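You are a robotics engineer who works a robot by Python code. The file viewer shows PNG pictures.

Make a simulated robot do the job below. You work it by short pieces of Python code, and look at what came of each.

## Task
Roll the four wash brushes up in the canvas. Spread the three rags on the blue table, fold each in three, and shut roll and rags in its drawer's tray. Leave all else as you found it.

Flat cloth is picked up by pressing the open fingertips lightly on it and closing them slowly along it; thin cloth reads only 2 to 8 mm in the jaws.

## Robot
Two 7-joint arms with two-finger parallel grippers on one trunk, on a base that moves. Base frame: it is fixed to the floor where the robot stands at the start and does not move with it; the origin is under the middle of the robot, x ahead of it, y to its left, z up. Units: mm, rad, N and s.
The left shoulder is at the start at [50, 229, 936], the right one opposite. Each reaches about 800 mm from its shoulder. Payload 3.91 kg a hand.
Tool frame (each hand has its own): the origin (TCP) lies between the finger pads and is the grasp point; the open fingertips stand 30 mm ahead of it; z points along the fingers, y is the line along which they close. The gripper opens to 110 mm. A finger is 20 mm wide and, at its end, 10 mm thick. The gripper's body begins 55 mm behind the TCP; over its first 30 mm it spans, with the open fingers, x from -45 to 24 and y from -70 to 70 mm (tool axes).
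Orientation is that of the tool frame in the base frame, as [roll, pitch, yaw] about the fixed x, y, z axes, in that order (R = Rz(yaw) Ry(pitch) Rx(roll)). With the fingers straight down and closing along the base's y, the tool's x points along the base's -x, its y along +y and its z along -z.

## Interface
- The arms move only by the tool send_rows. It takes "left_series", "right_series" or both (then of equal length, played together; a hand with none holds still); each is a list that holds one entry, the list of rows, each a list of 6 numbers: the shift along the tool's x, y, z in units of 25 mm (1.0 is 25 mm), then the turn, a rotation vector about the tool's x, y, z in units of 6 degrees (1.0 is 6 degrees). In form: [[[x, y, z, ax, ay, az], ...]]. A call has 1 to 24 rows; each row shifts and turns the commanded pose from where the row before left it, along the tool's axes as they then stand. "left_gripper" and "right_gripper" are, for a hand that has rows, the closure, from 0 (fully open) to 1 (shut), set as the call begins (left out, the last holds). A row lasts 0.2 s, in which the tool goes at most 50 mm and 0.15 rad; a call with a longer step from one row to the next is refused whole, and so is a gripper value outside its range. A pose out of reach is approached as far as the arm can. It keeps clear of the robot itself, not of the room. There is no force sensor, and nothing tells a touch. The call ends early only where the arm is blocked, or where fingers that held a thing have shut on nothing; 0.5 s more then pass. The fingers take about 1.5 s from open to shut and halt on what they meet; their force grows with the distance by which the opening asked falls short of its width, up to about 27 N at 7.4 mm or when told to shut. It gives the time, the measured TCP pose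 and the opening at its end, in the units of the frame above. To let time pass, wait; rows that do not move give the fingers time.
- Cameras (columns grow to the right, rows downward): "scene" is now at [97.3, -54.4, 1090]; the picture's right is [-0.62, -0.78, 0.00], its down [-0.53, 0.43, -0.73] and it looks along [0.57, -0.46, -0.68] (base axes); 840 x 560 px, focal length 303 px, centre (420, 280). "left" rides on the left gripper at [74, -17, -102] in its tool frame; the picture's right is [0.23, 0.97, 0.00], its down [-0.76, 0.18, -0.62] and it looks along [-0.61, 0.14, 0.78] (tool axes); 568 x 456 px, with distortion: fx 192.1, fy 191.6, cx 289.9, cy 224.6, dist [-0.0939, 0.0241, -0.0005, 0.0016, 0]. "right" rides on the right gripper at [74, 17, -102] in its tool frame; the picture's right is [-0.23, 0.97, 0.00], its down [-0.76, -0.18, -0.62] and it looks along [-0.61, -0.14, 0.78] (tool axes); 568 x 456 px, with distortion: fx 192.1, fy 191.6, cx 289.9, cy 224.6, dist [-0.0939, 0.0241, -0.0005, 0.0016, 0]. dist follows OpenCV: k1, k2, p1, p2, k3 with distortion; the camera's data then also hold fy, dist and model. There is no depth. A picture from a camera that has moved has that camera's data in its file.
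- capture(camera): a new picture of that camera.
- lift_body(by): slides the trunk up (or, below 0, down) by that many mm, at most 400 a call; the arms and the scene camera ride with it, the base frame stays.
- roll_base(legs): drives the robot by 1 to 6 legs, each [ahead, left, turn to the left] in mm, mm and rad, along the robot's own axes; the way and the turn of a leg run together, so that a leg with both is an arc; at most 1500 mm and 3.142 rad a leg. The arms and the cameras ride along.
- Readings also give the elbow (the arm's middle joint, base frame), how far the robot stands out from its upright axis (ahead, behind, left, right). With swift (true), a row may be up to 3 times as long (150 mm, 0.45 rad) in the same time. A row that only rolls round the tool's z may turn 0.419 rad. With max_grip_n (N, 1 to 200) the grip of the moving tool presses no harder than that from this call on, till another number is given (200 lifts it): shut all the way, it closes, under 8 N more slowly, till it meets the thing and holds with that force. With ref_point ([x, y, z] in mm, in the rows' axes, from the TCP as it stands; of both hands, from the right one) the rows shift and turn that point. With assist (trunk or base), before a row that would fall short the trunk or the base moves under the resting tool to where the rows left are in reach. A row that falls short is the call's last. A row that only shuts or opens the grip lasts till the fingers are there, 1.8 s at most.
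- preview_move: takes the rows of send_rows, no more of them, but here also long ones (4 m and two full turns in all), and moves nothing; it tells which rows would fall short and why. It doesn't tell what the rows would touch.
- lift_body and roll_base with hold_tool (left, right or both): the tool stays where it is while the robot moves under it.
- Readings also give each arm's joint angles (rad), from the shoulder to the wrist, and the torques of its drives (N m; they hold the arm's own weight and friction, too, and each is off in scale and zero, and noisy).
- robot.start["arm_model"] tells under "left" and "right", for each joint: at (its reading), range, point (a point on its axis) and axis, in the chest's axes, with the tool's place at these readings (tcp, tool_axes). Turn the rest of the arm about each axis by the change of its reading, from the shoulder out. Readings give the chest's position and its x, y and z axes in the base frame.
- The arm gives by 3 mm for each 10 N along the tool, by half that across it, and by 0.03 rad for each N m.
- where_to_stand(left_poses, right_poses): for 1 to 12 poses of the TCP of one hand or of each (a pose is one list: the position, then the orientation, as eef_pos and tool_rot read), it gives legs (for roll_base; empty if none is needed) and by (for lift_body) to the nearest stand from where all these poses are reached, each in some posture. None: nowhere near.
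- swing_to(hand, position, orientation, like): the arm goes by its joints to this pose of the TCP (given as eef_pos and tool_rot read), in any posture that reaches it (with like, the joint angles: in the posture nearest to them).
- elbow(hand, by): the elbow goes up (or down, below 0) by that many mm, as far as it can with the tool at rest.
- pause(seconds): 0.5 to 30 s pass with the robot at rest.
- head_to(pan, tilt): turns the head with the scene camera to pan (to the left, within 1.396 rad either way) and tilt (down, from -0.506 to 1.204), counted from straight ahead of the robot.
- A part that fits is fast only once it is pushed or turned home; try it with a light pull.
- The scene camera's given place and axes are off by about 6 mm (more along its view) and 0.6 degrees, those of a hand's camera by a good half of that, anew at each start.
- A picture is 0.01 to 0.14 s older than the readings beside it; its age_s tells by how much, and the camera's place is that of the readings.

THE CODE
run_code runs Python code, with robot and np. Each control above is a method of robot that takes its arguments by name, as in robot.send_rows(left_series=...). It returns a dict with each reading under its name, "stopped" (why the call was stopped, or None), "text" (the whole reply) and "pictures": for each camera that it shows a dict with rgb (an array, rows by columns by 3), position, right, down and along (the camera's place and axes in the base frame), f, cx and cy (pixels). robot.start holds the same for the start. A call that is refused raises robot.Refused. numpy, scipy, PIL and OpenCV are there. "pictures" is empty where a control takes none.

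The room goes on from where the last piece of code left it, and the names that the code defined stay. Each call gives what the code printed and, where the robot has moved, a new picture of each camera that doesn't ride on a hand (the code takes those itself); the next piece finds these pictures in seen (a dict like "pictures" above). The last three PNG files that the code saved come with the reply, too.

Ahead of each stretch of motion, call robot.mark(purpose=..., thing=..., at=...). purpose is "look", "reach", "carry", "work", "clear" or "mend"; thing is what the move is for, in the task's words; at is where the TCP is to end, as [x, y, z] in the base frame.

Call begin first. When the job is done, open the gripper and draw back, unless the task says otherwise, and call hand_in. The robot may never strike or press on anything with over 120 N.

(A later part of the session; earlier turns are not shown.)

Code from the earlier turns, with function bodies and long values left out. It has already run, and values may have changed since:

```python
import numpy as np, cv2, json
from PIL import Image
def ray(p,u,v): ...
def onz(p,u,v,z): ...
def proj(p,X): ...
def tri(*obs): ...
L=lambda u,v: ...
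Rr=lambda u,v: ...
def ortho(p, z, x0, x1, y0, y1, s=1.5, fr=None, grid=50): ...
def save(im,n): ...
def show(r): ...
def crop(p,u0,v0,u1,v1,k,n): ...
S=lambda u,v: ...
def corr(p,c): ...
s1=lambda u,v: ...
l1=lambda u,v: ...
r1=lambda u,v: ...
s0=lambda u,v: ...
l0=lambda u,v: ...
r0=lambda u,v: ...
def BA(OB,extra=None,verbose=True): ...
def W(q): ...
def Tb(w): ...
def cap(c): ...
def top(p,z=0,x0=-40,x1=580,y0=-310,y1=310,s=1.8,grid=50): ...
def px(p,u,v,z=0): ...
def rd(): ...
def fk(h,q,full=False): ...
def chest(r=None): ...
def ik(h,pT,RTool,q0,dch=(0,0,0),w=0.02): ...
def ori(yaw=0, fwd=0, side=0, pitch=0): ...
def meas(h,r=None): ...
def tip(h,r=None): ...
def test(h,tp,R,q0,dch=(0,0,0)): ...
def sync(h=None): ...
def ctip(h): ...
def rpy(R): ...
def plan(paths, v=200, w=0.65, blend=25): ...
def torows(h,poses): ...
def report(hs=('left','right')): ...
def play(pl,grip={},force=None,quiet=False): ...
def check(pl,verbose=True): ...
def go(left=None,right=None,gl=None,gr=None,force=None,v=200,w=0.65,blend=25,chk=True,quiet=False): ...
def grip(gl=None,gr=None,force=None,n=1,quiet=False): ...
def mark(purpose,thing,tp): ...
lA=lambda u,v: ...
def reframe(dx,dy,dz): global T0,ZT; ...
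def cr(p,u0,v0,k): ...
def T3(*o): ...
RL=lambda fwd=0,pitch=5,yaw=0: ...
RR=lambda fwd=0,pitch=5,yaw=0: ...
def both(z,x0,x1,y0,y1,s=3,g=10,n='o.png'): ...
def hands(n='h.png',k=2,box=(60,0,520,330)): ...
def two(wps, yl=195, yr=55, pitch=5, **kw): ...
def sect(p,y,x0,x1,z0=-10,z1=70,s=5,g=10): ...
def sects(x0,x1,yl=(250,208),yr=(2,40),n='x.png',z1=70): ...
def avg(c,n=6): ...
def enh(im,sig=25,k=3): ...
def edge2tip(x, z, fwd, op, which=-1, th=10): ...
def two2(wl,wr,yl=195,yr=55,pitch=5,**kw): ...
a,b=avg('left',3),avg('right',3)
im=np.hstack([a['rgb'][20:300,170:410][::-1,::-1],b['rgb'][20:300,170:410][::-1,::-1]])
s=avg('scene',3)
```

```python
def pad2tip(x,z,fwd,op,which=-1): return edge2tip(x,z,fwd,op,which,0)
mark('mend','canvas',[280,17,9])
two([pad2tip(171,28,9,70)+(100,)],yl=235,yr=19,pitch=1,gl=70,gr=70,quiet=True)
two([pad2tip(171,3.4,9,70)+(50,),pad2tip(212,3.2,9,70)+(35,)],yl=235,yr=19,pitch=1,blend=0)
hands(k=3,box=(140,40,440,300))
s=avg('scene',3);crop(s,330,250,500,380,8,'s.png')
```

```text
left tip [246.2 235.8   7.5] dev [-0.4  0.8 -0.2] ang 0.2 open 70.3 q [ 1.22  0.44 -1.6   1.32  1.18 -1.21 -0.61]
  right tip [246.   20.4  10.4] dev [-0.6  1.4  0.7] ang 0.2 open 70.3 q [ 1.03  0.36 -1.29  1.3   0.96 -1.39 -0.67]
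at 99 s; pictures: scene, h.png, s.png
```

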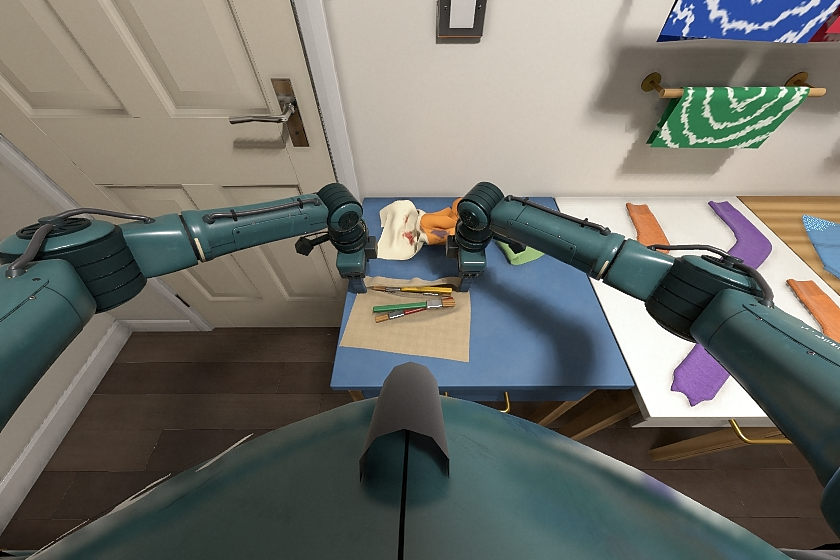

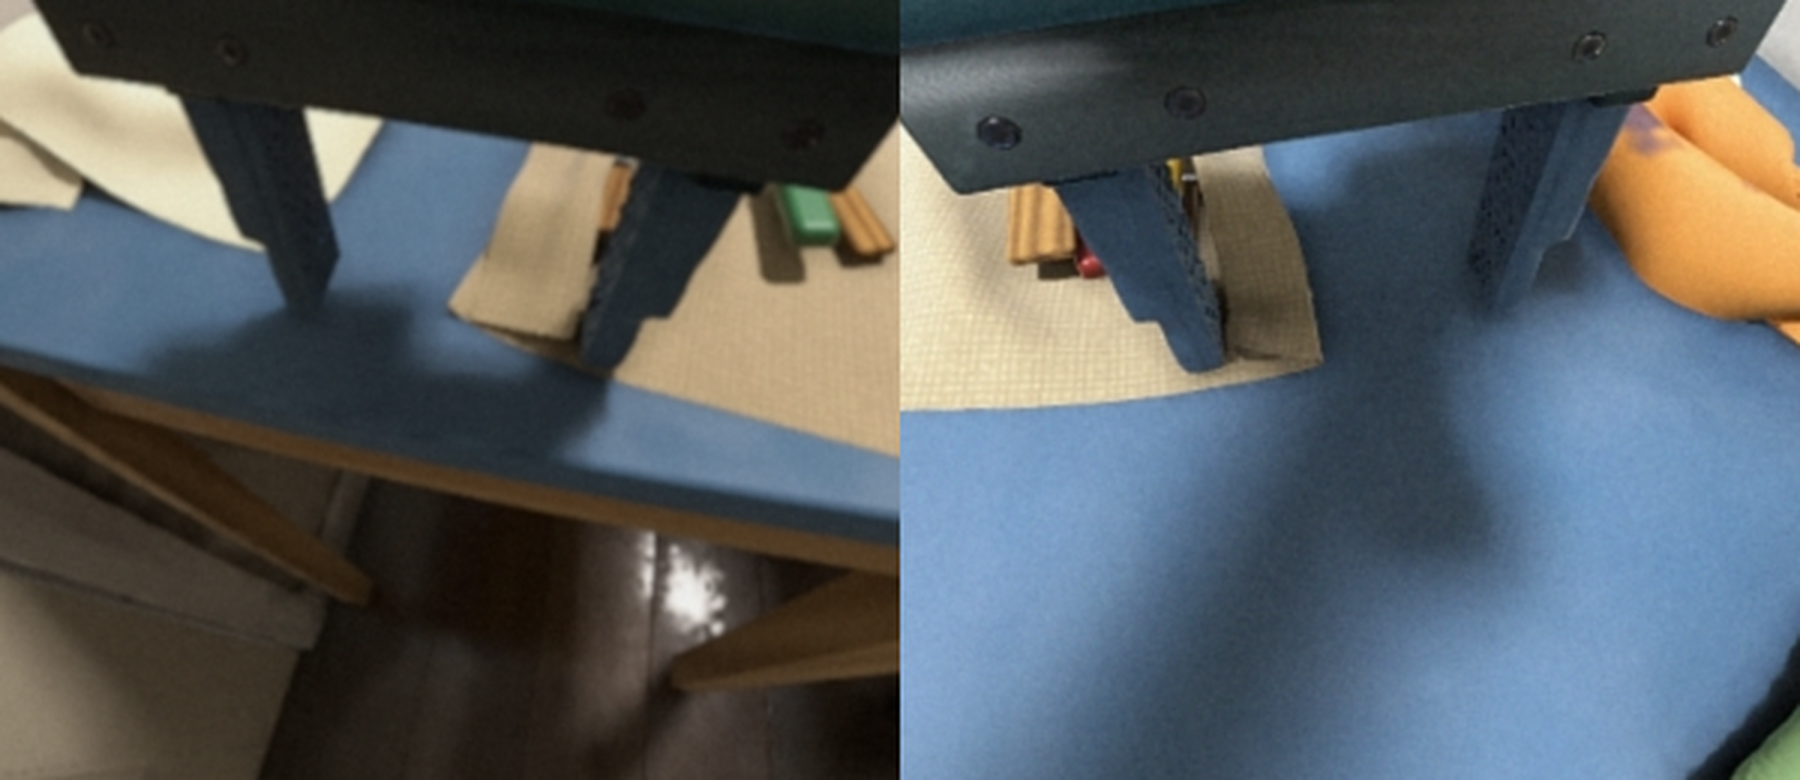

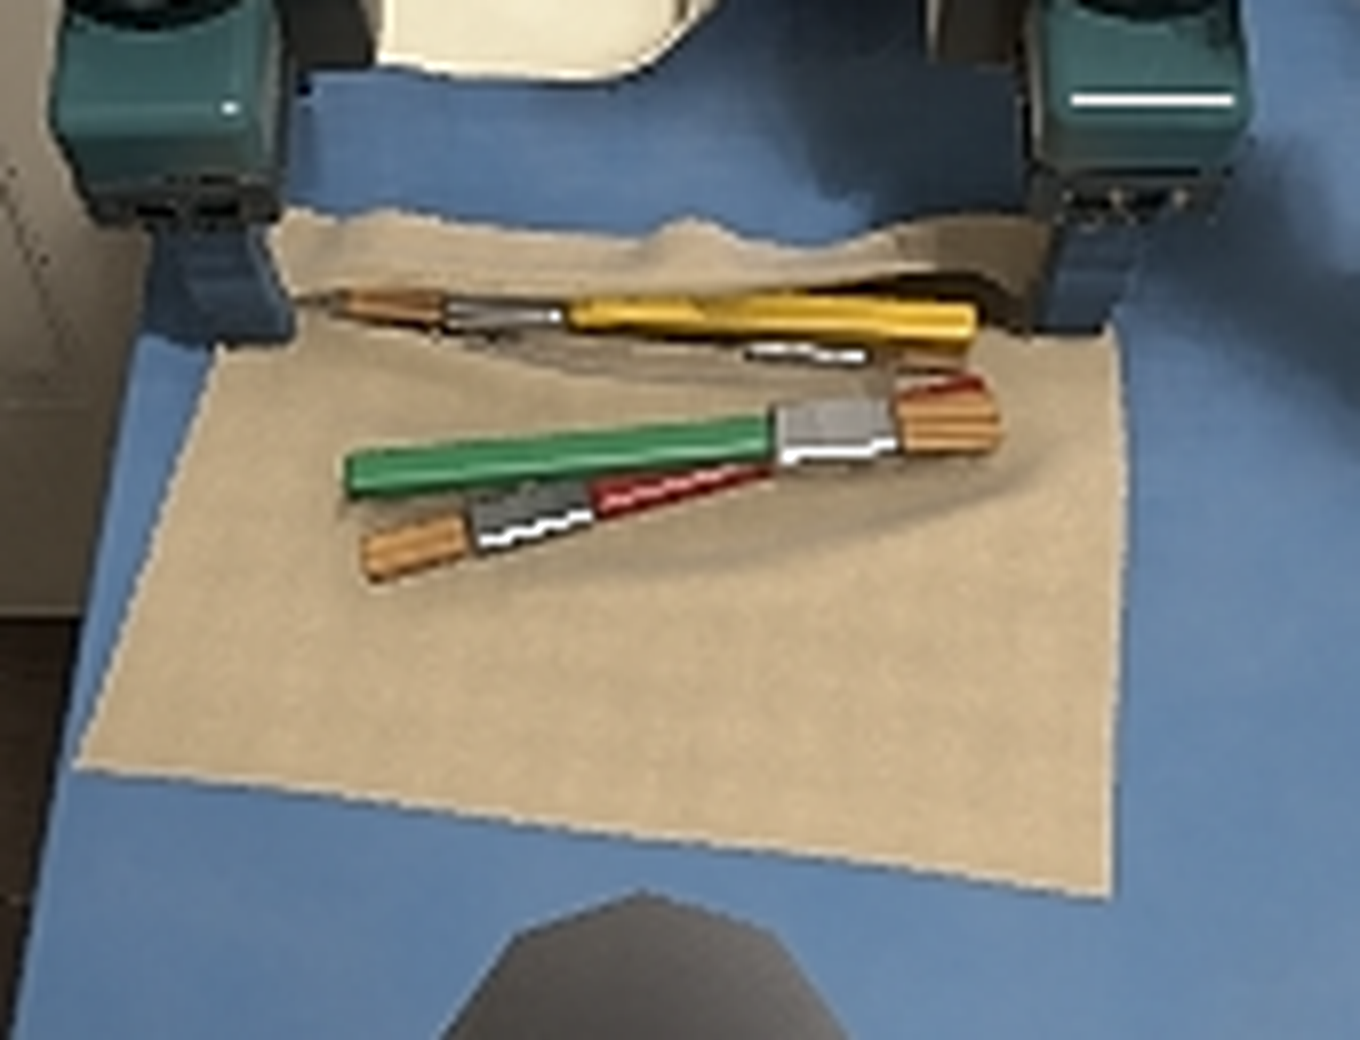

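```python
two2([pad2tip(213,5.4,9,70)+(20,),pad2tip(232,5.4,9,70)+(25,)],[pad2tip(214,3.3,9,70)+(20,),pad2tip(240,3.3,9,70)+(25,)],yl=231,yr=21,pitch=1,blend=0)
hands(k=3,box=(140,40,440,300))
s=avg('scene',3);crop(s,330,250,500,380,8,'s.png')
```

```text
left tip [266.  231.    9.8] dev [-0.5 -0.  -0.1] ang 0.2 open 70.3 q [ 1.23  0.38 -1.61  1.2   1.21 -1.2  -0.67]
  right tip [274.2  22.7  10.6] dev [-0.4  1.7  0.8] ang 0.2 open 70.3 q [ 1.07  0.28 -1.28  1.13  0.98 -1.36 -0.76]
at 101 s; pictures: scene, h.png, s.png
```

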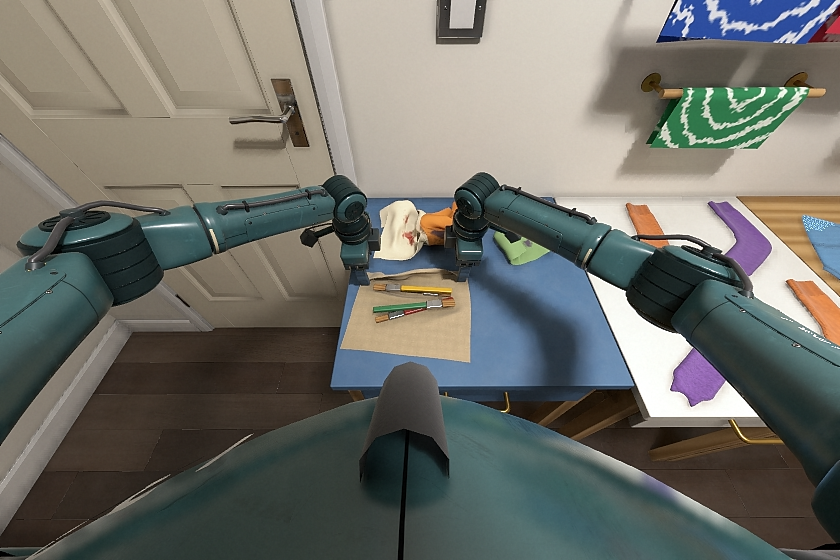

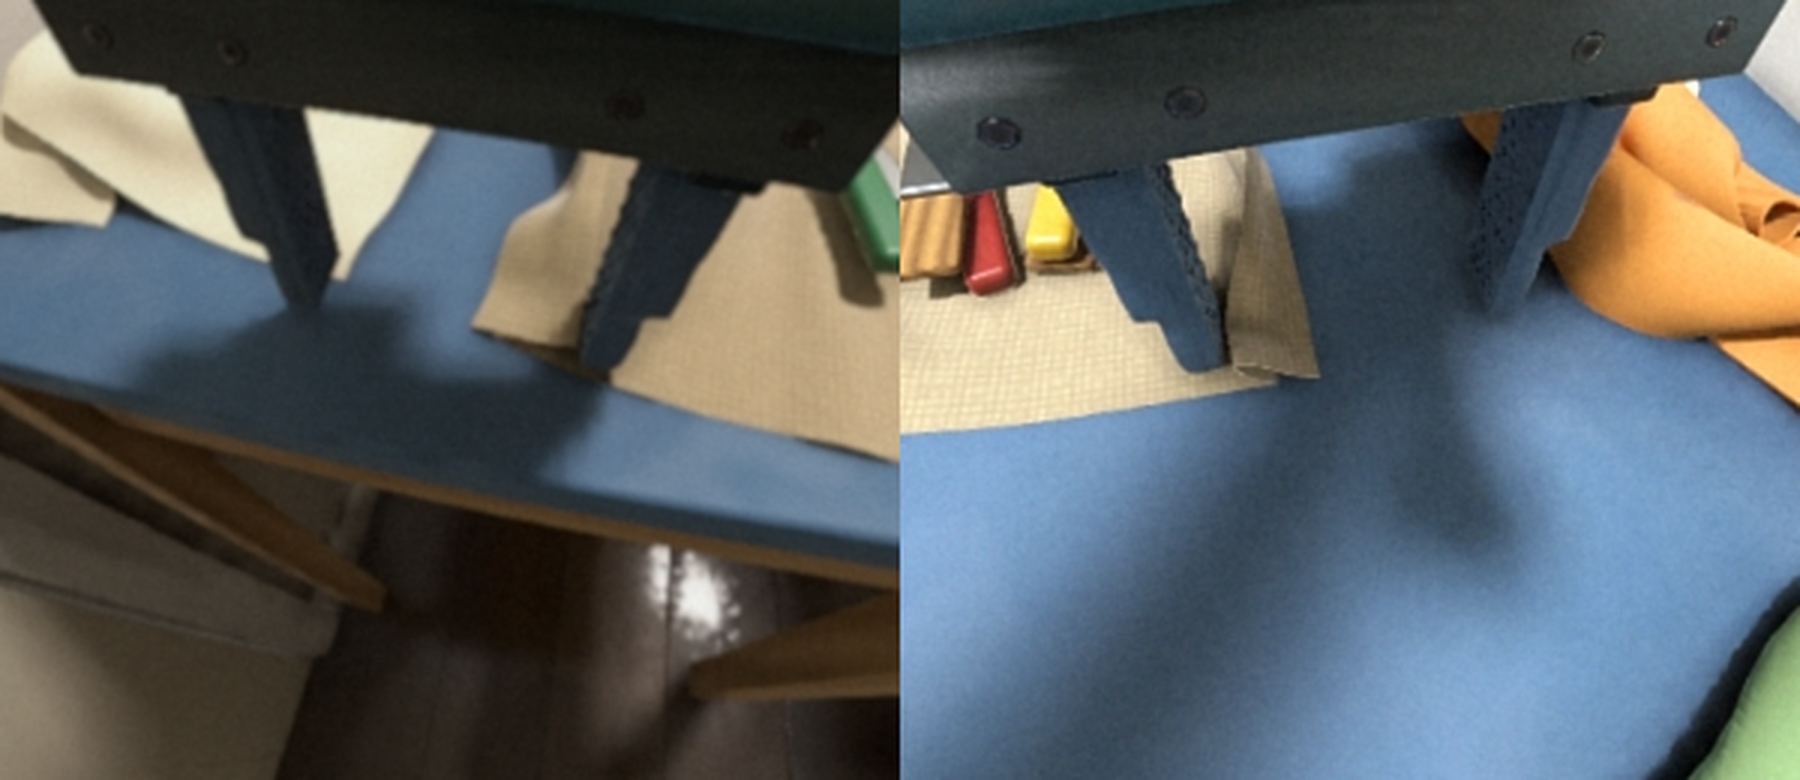

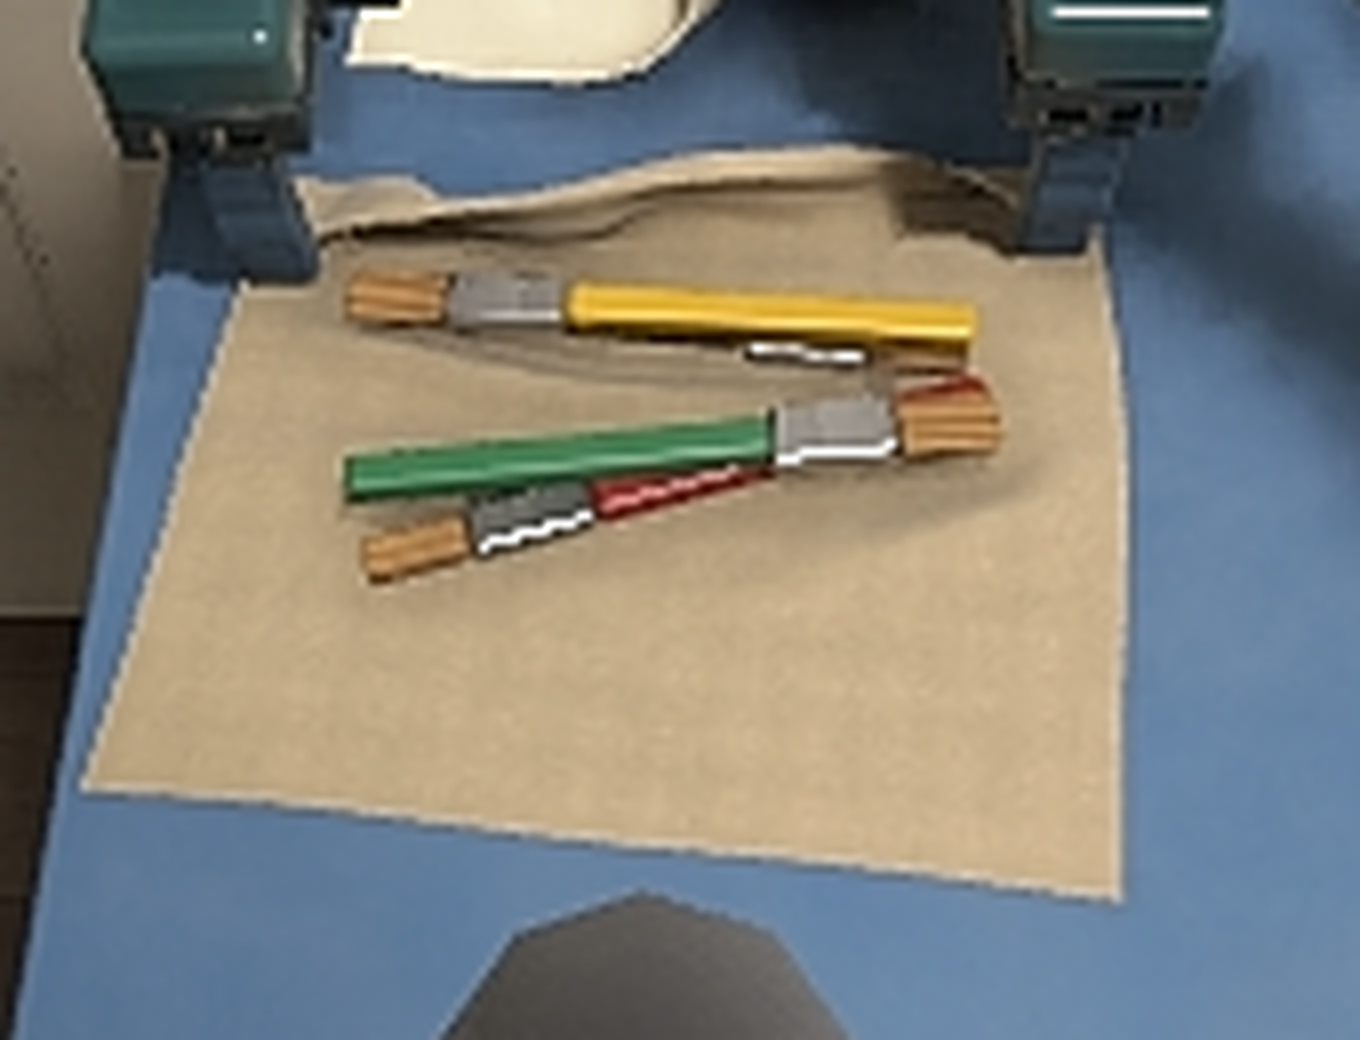

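```python
two2([pad2tip(250,5.2,9,42)+(15,),pad2tip(274,5.2,9,42)+(25,)],[pad2tip(256,3.1,9,42)+(15,),pad2tip(268,3.1,9,42)+(25,)],yl=224,yr=20,pitch=1,blend=0,gl=42,gr=42)
hands(k=3,box=(140,40,440,300))
s=avg('scene',3);crop(s,330,240,500,380,8,'s.png')
```

```text
left tip [294.  225.1   7.7] dev [-0.7  1.1  0.2] ang 0.2 open 42.2 q [ 1.23  0.28 -1.58  1.01  1.24 -1.19 -0.78]
  right tip [288.6  21.6   7.9] dev [-0.2  1.6  0.5] ang 0.2 open 42.2 q [ 1.08  0.24 -1.27  1.02  0.99 -1.33 -0.82]
at 103 s; pictures: scene, h.png, s.png
```

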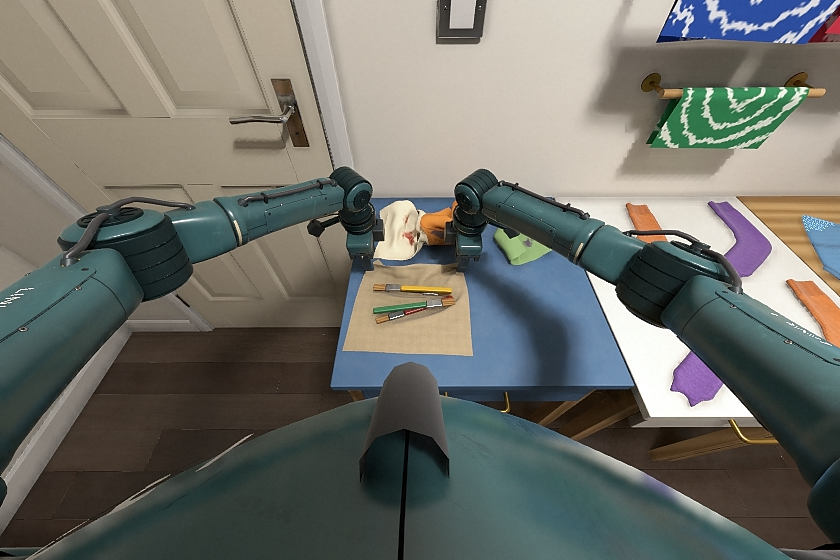

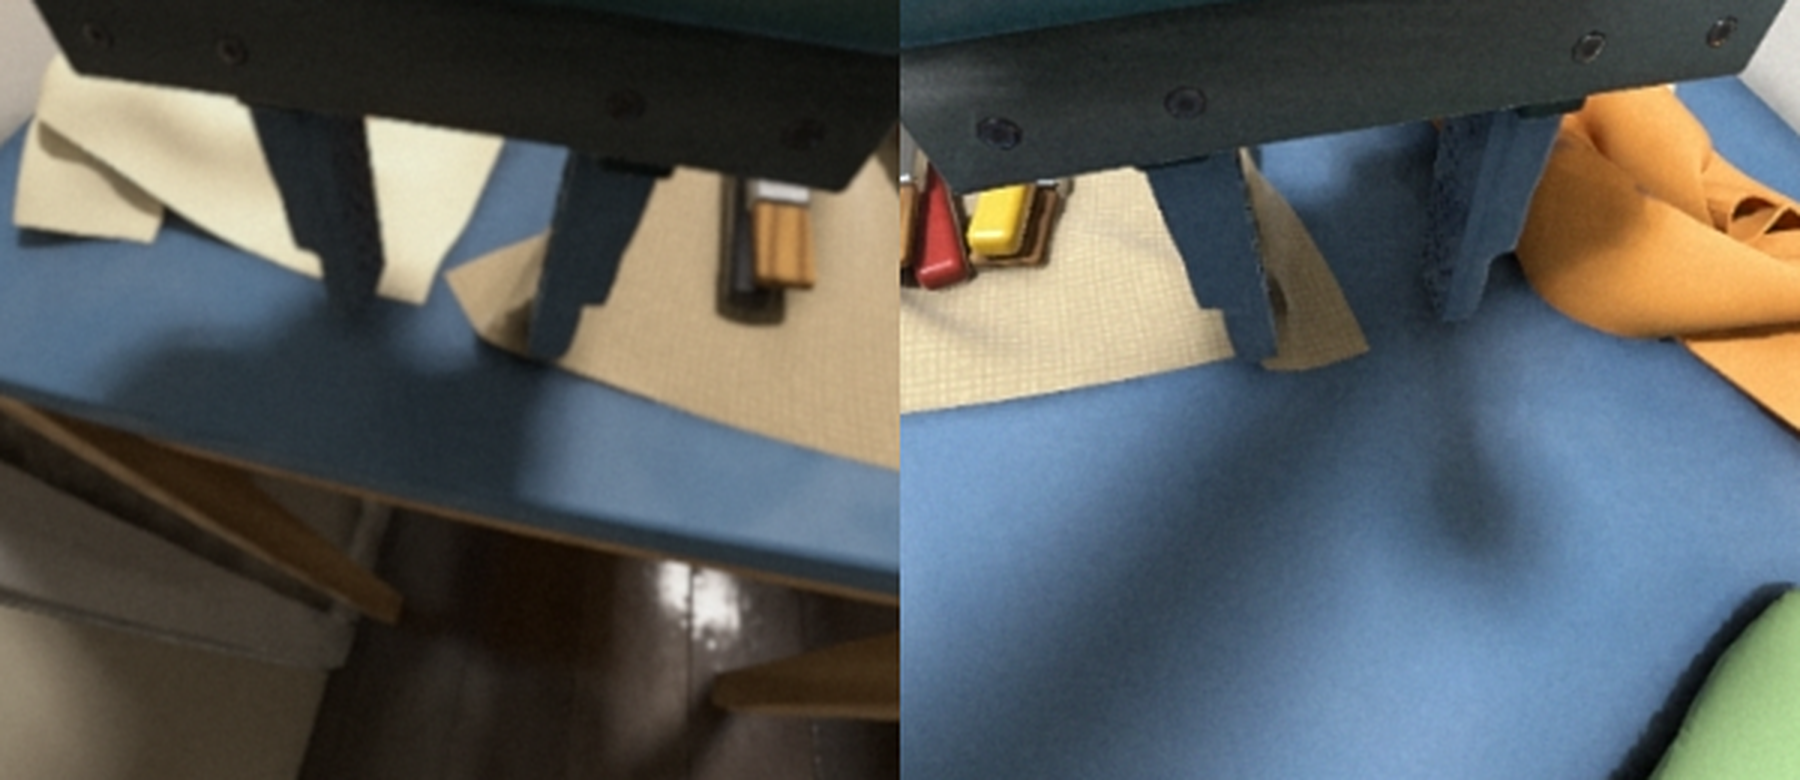

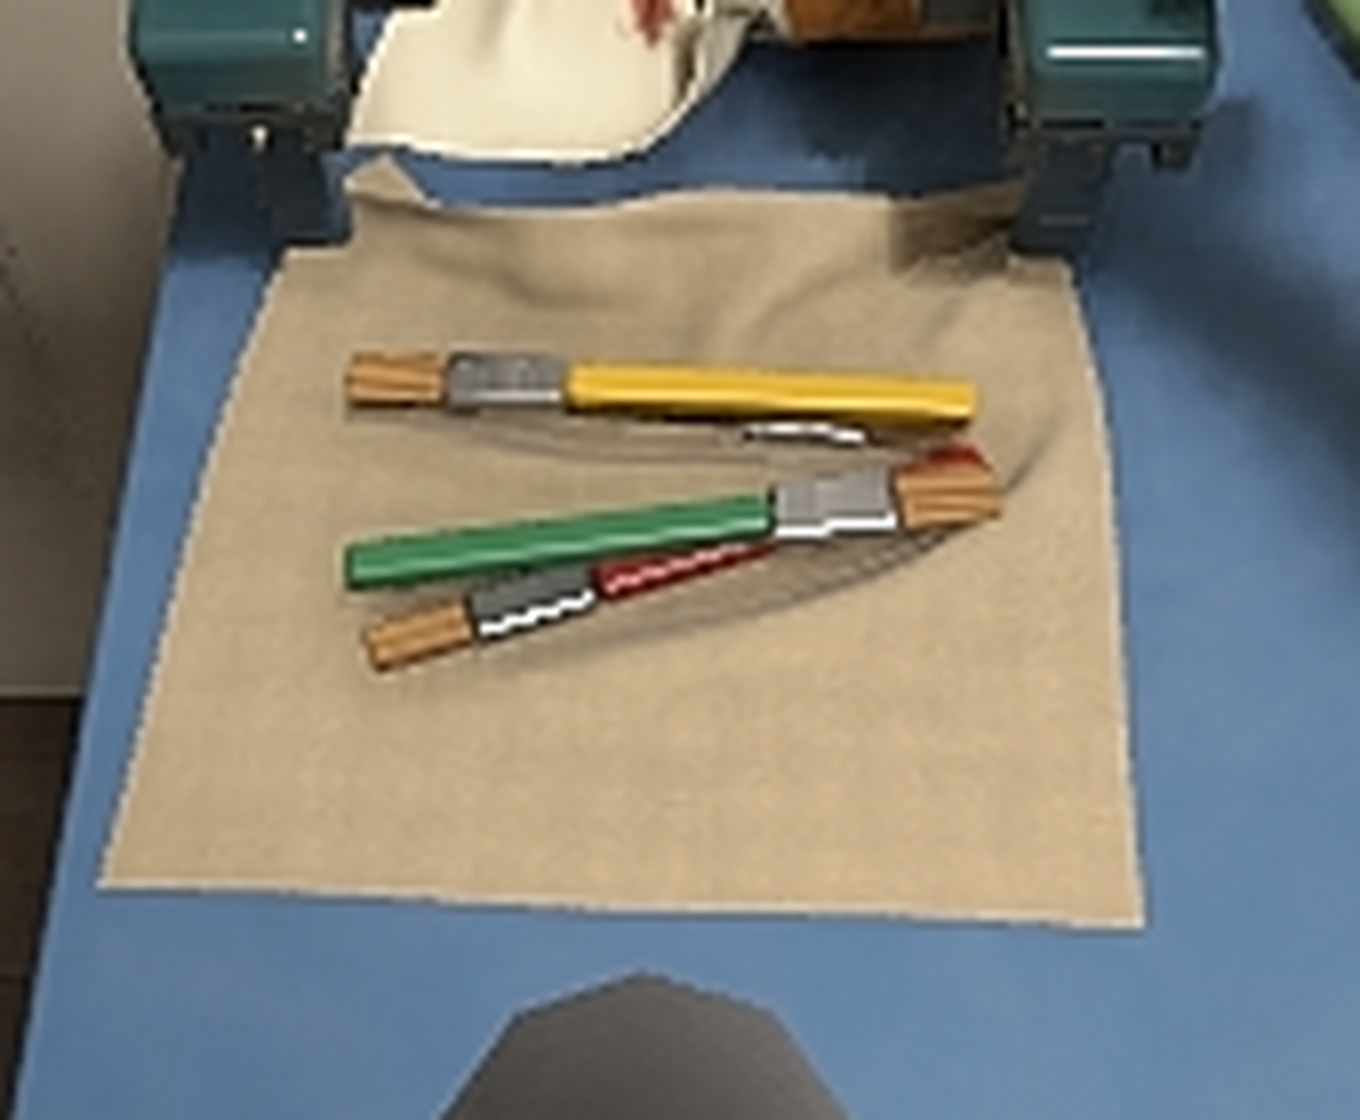

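```python
mark('mend','red and green wash brushes',[157,128,3])
go(left=[([290,226,45],RL(9,1),100),([170,140,55],ori(-104,pitch=6))],right=[([285,18,45],RR(9,1),100),([255,-50,95],ori(45,pitch=12))],gl=42,gr=30)
a,b=avg('left',3),avg('right',3)
im=np.hstack([a['rgb'][0:300,110:470][::-1,::-1],b['rgb'][0:300,110:470][::-1,::-1]])
Image.fromarray(enh(im,k=1.3)).resize((int(im.shape[1]*2.6),int(im.shape[0]*2.6)),Image.BICUBIC).save('h.png')
s=avg('scene',3);crop(s,330,240,500,380,8,'s.png')
save(np.hstack([top(a,8,40,320,-20,280,3,20),top(b,8,40,320,-20,280,3,20)]),'o.png')
```

```text
left tip [169.6 140.6  55.2] dev [-0.4  0.6  0.2] ang 0.1 open 42.2 q [ 1.27  0.33 -1.57  1.46  1.36 -1.37 -0.67]
  right tip [254.6 -47.7  95.2] dev [-0.4  2.3  0.2] ang 0.2 open 30.3 q [ 1.03  0.57 -1.03  1.46  1.11 -1.51 -0.05]
at 106 s; pictures: scene, h.png, s.png, o.png
```

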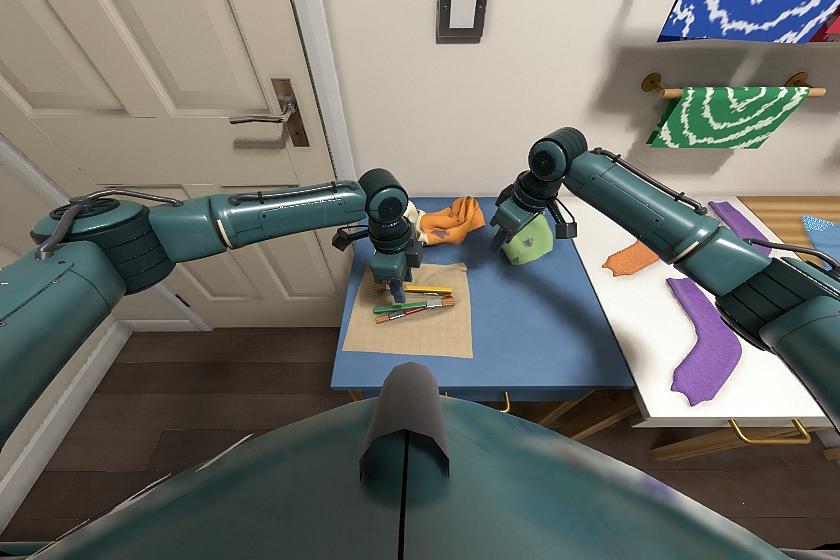

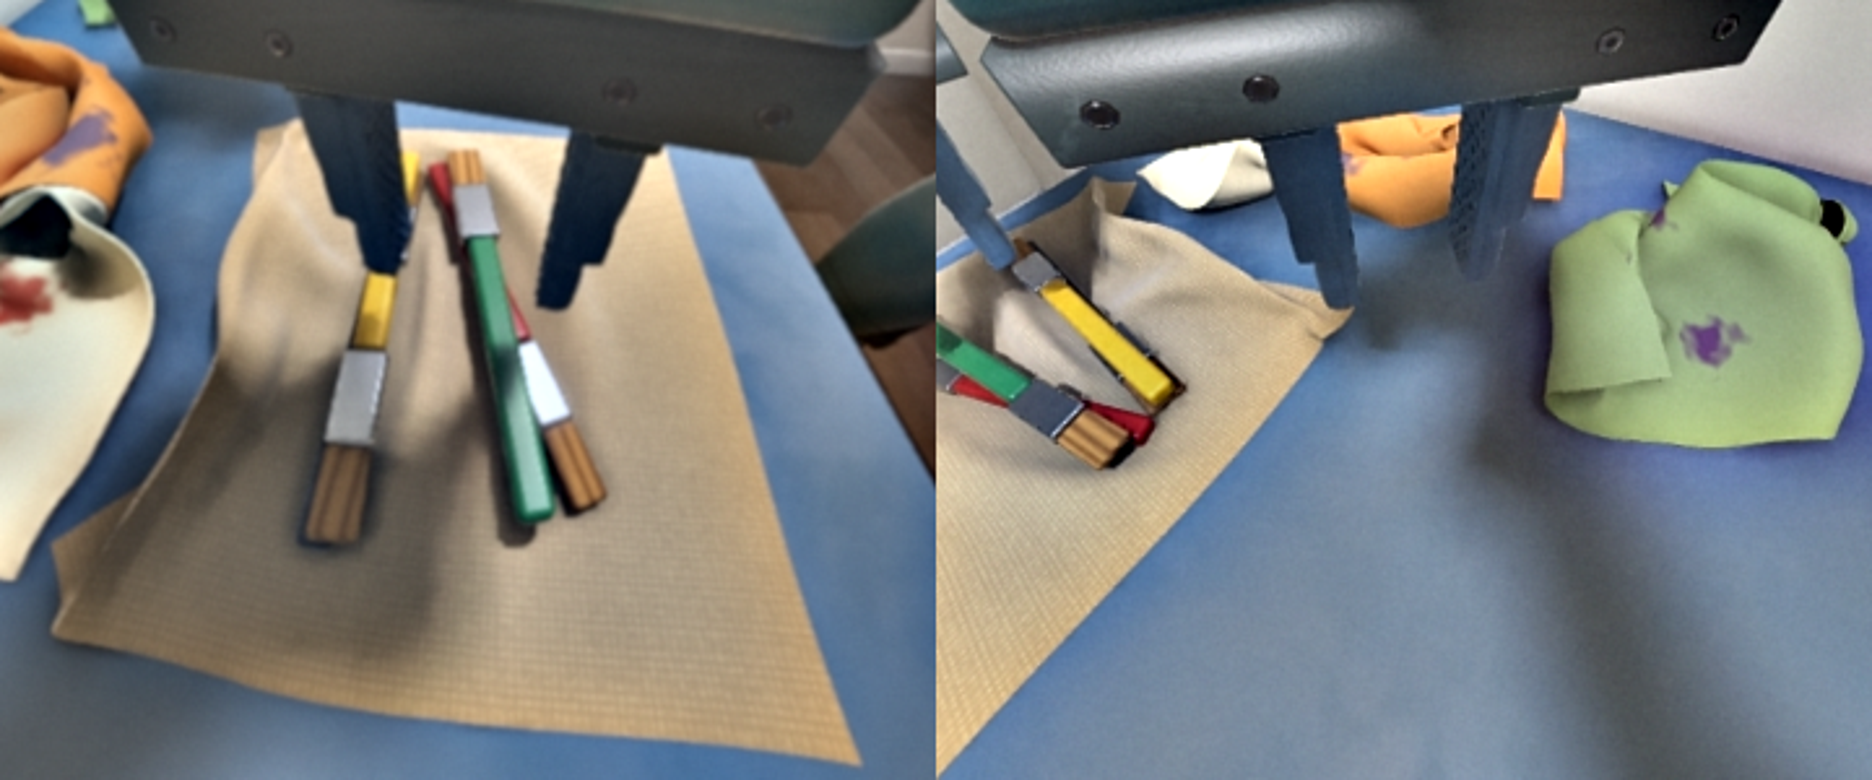

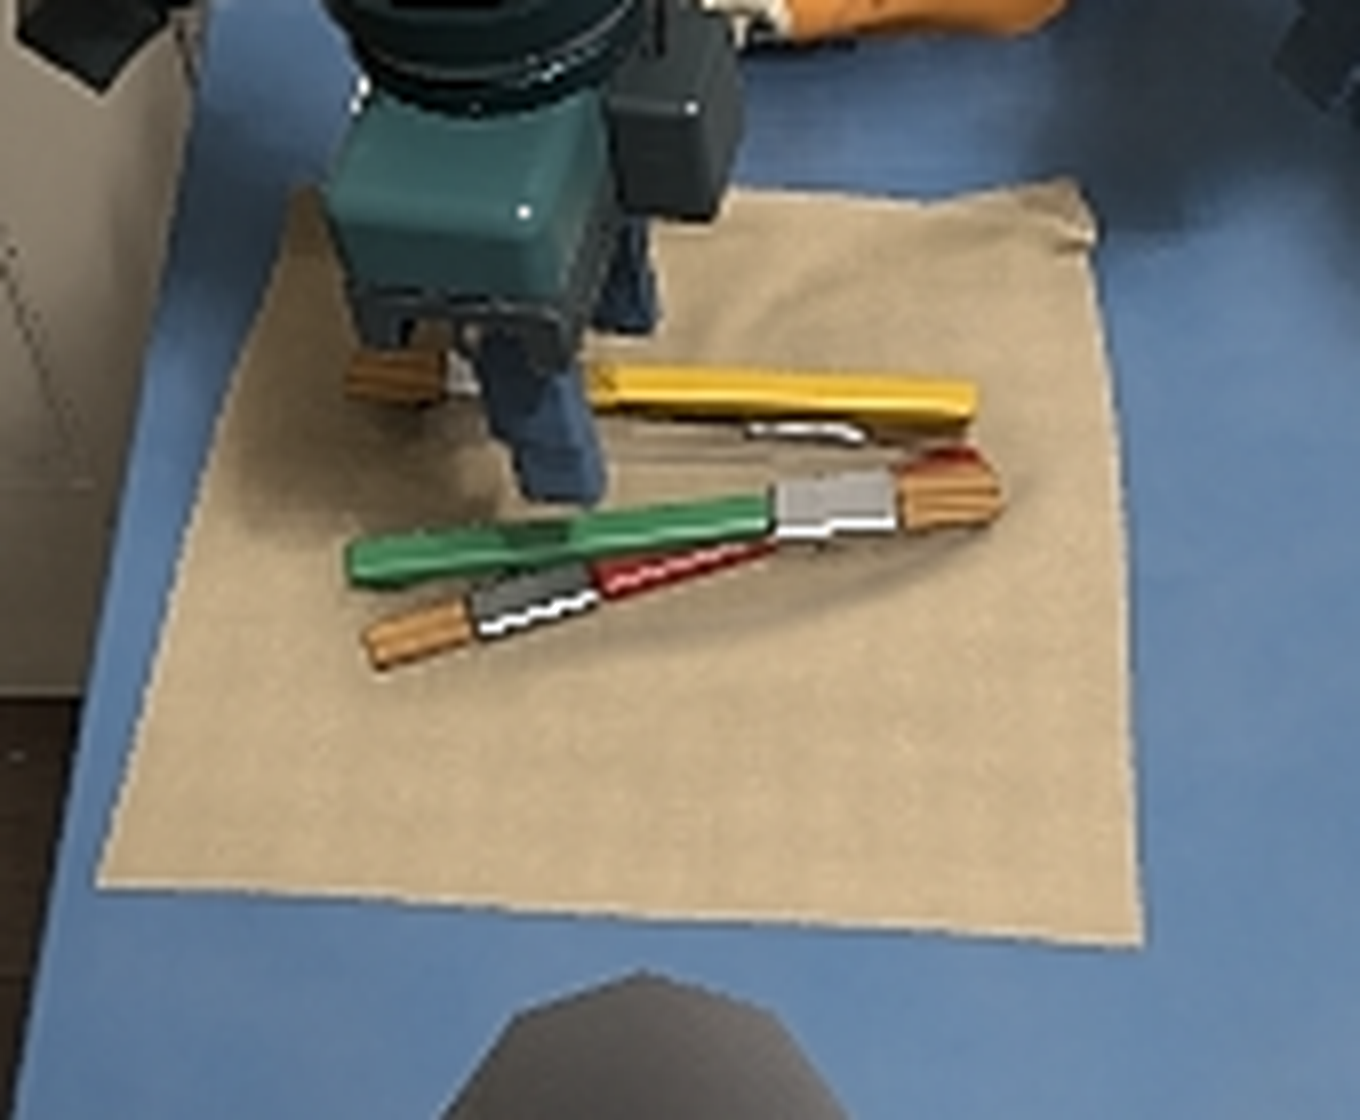

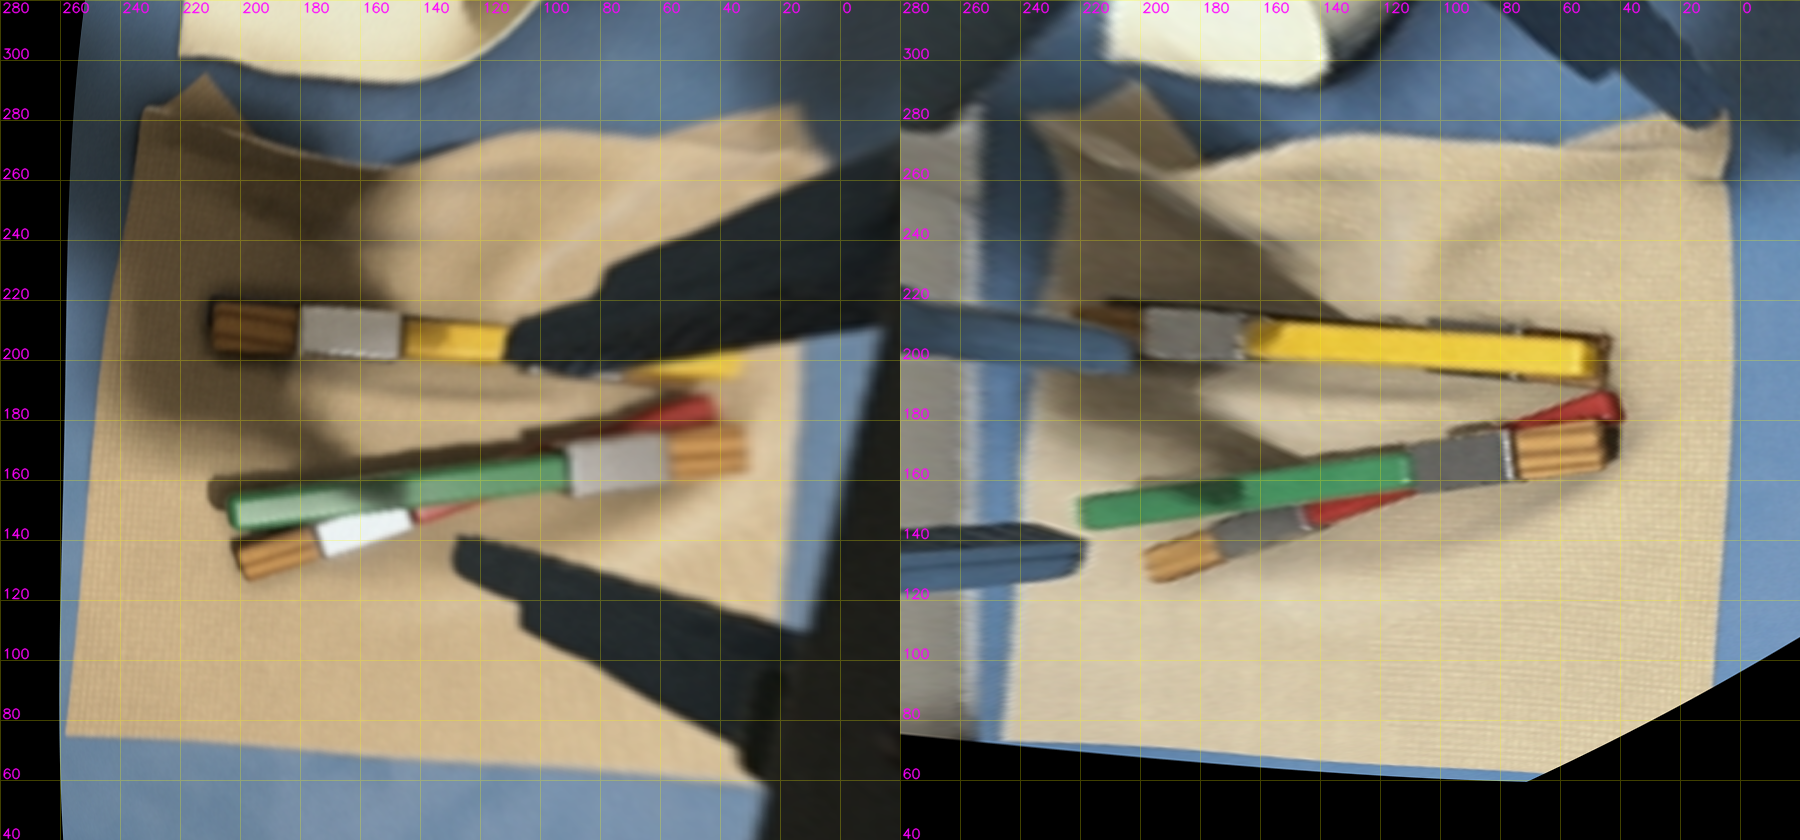

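```python
R1=ori(-77,pitch=4)
go(left=[([156,123,24],R1,100),([156,122,3.3],R1,40)],gl=32)
p=cap('left');crop(p,160,40,420,300,4,'l0.png')
grip(gl=0,force=12)
R2=ori(-94,pitch=4)
mark('mend','red and green wash brushes',[134,130,4])
go(left=[([154,123,20],R1,60),([134,131,18],R2,60)])
p=cap('left');crop(p,110,0,470,300,3,'l.png')
s=avg('scene',3);crop(s,330,240,500,380,8,'s.png')
```

```text
left tip [155.5 122.4   3.6] dev [-0.5  0.4  0.3] ang 0.1 open 32.2 q [ 1.18  0.26 -1.61  1.43  1.22 -1.31 -0.14]
  left tip [155.5 122.4   3.3] dev [-0.5  0.4 -0. ] ang 0.1 open 11.8 q [ 1.18  0.26 -1.61  1.43  1.22 -1.31 -0.14]
  left tip [133.7 131.5  18.6] dev [-0.3  0.5  0.6] ang 0.3 open 11.5 q [ 1.2   0.32 -1.63  1.55  1.24 -1.33 -0.37]
at 111 s; pictures: scene, l0.png, l.png, s.png
```

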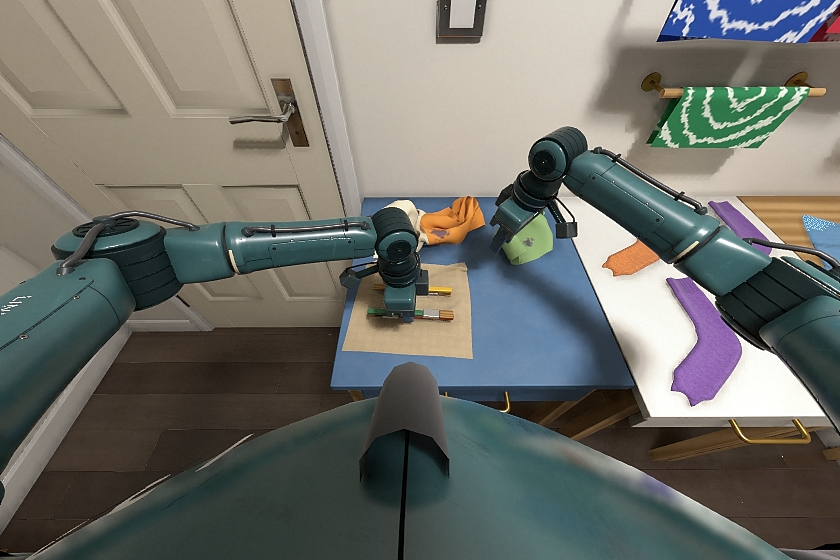

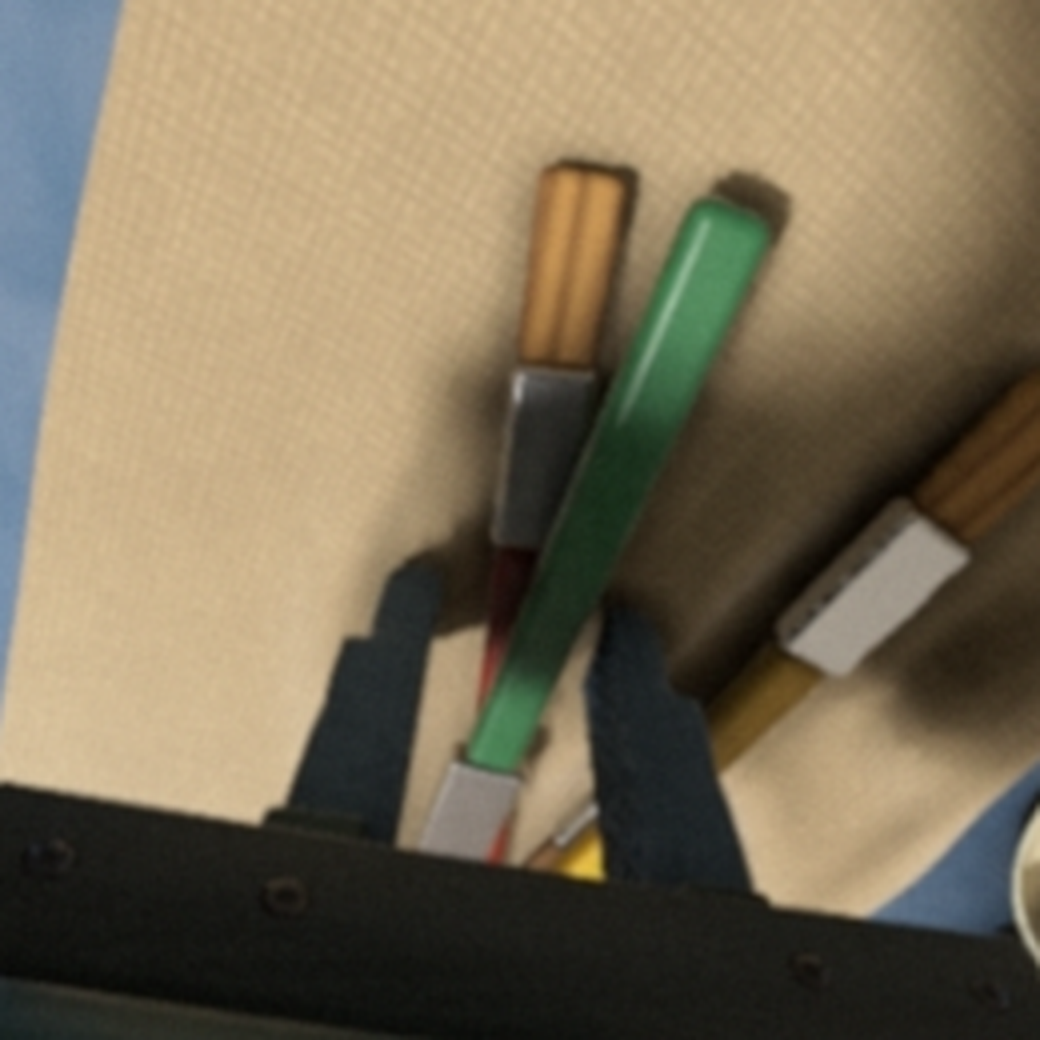

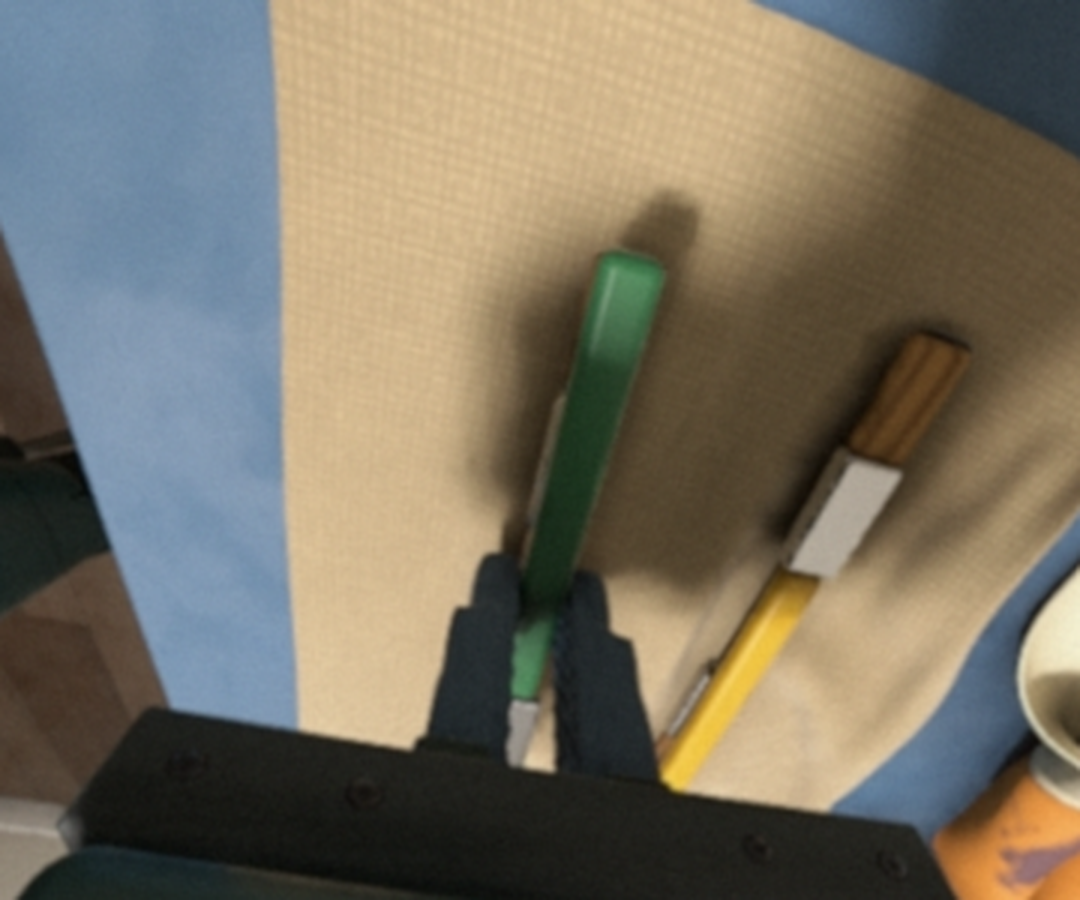

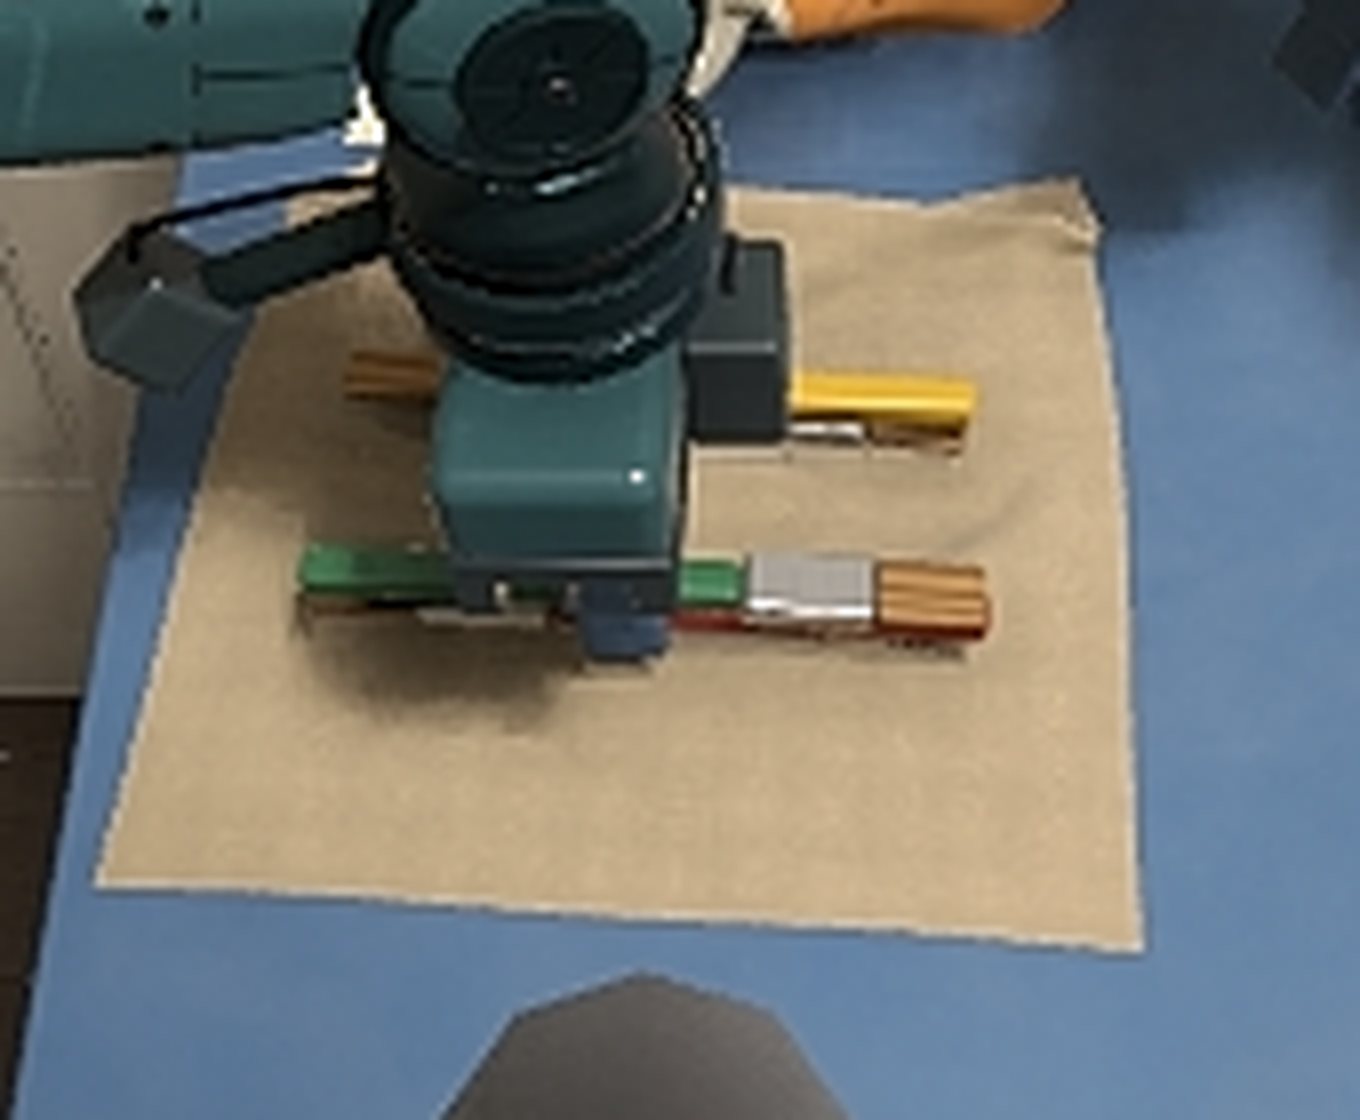

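```python
go(left=[([137,130,3.8],R2,35)])
grip(gl=22,quiet=True)
mark('mend','black and yellow wash brushes',[206,126,3])
go(left=[([137,131,30],R2,70),([206,127,32],R2,100)],gl=22,blend=8)
p=cap('left');crop(p,140,20,440,300,4,'l.png');save(top(p,16,110,290,20,260,4,10),'o.png')
```

```text
left tip [136.2 131.    4.3] dev [-0.8  1.   0.5] ang 0.3 open 11.5 q [ 1.18  0.3  -1.64  1.51  1.23 -1.31 -0.39]
  left tip [205.  127.7  32.1] dev [-1.   0.7  0.1] ang 0.2 open 21.5 q [ 1.25  0.2  -1.58  1.22  1.33 -1.34 -0.61]
at 114 s; pictures: scene, l.png, o.png
```

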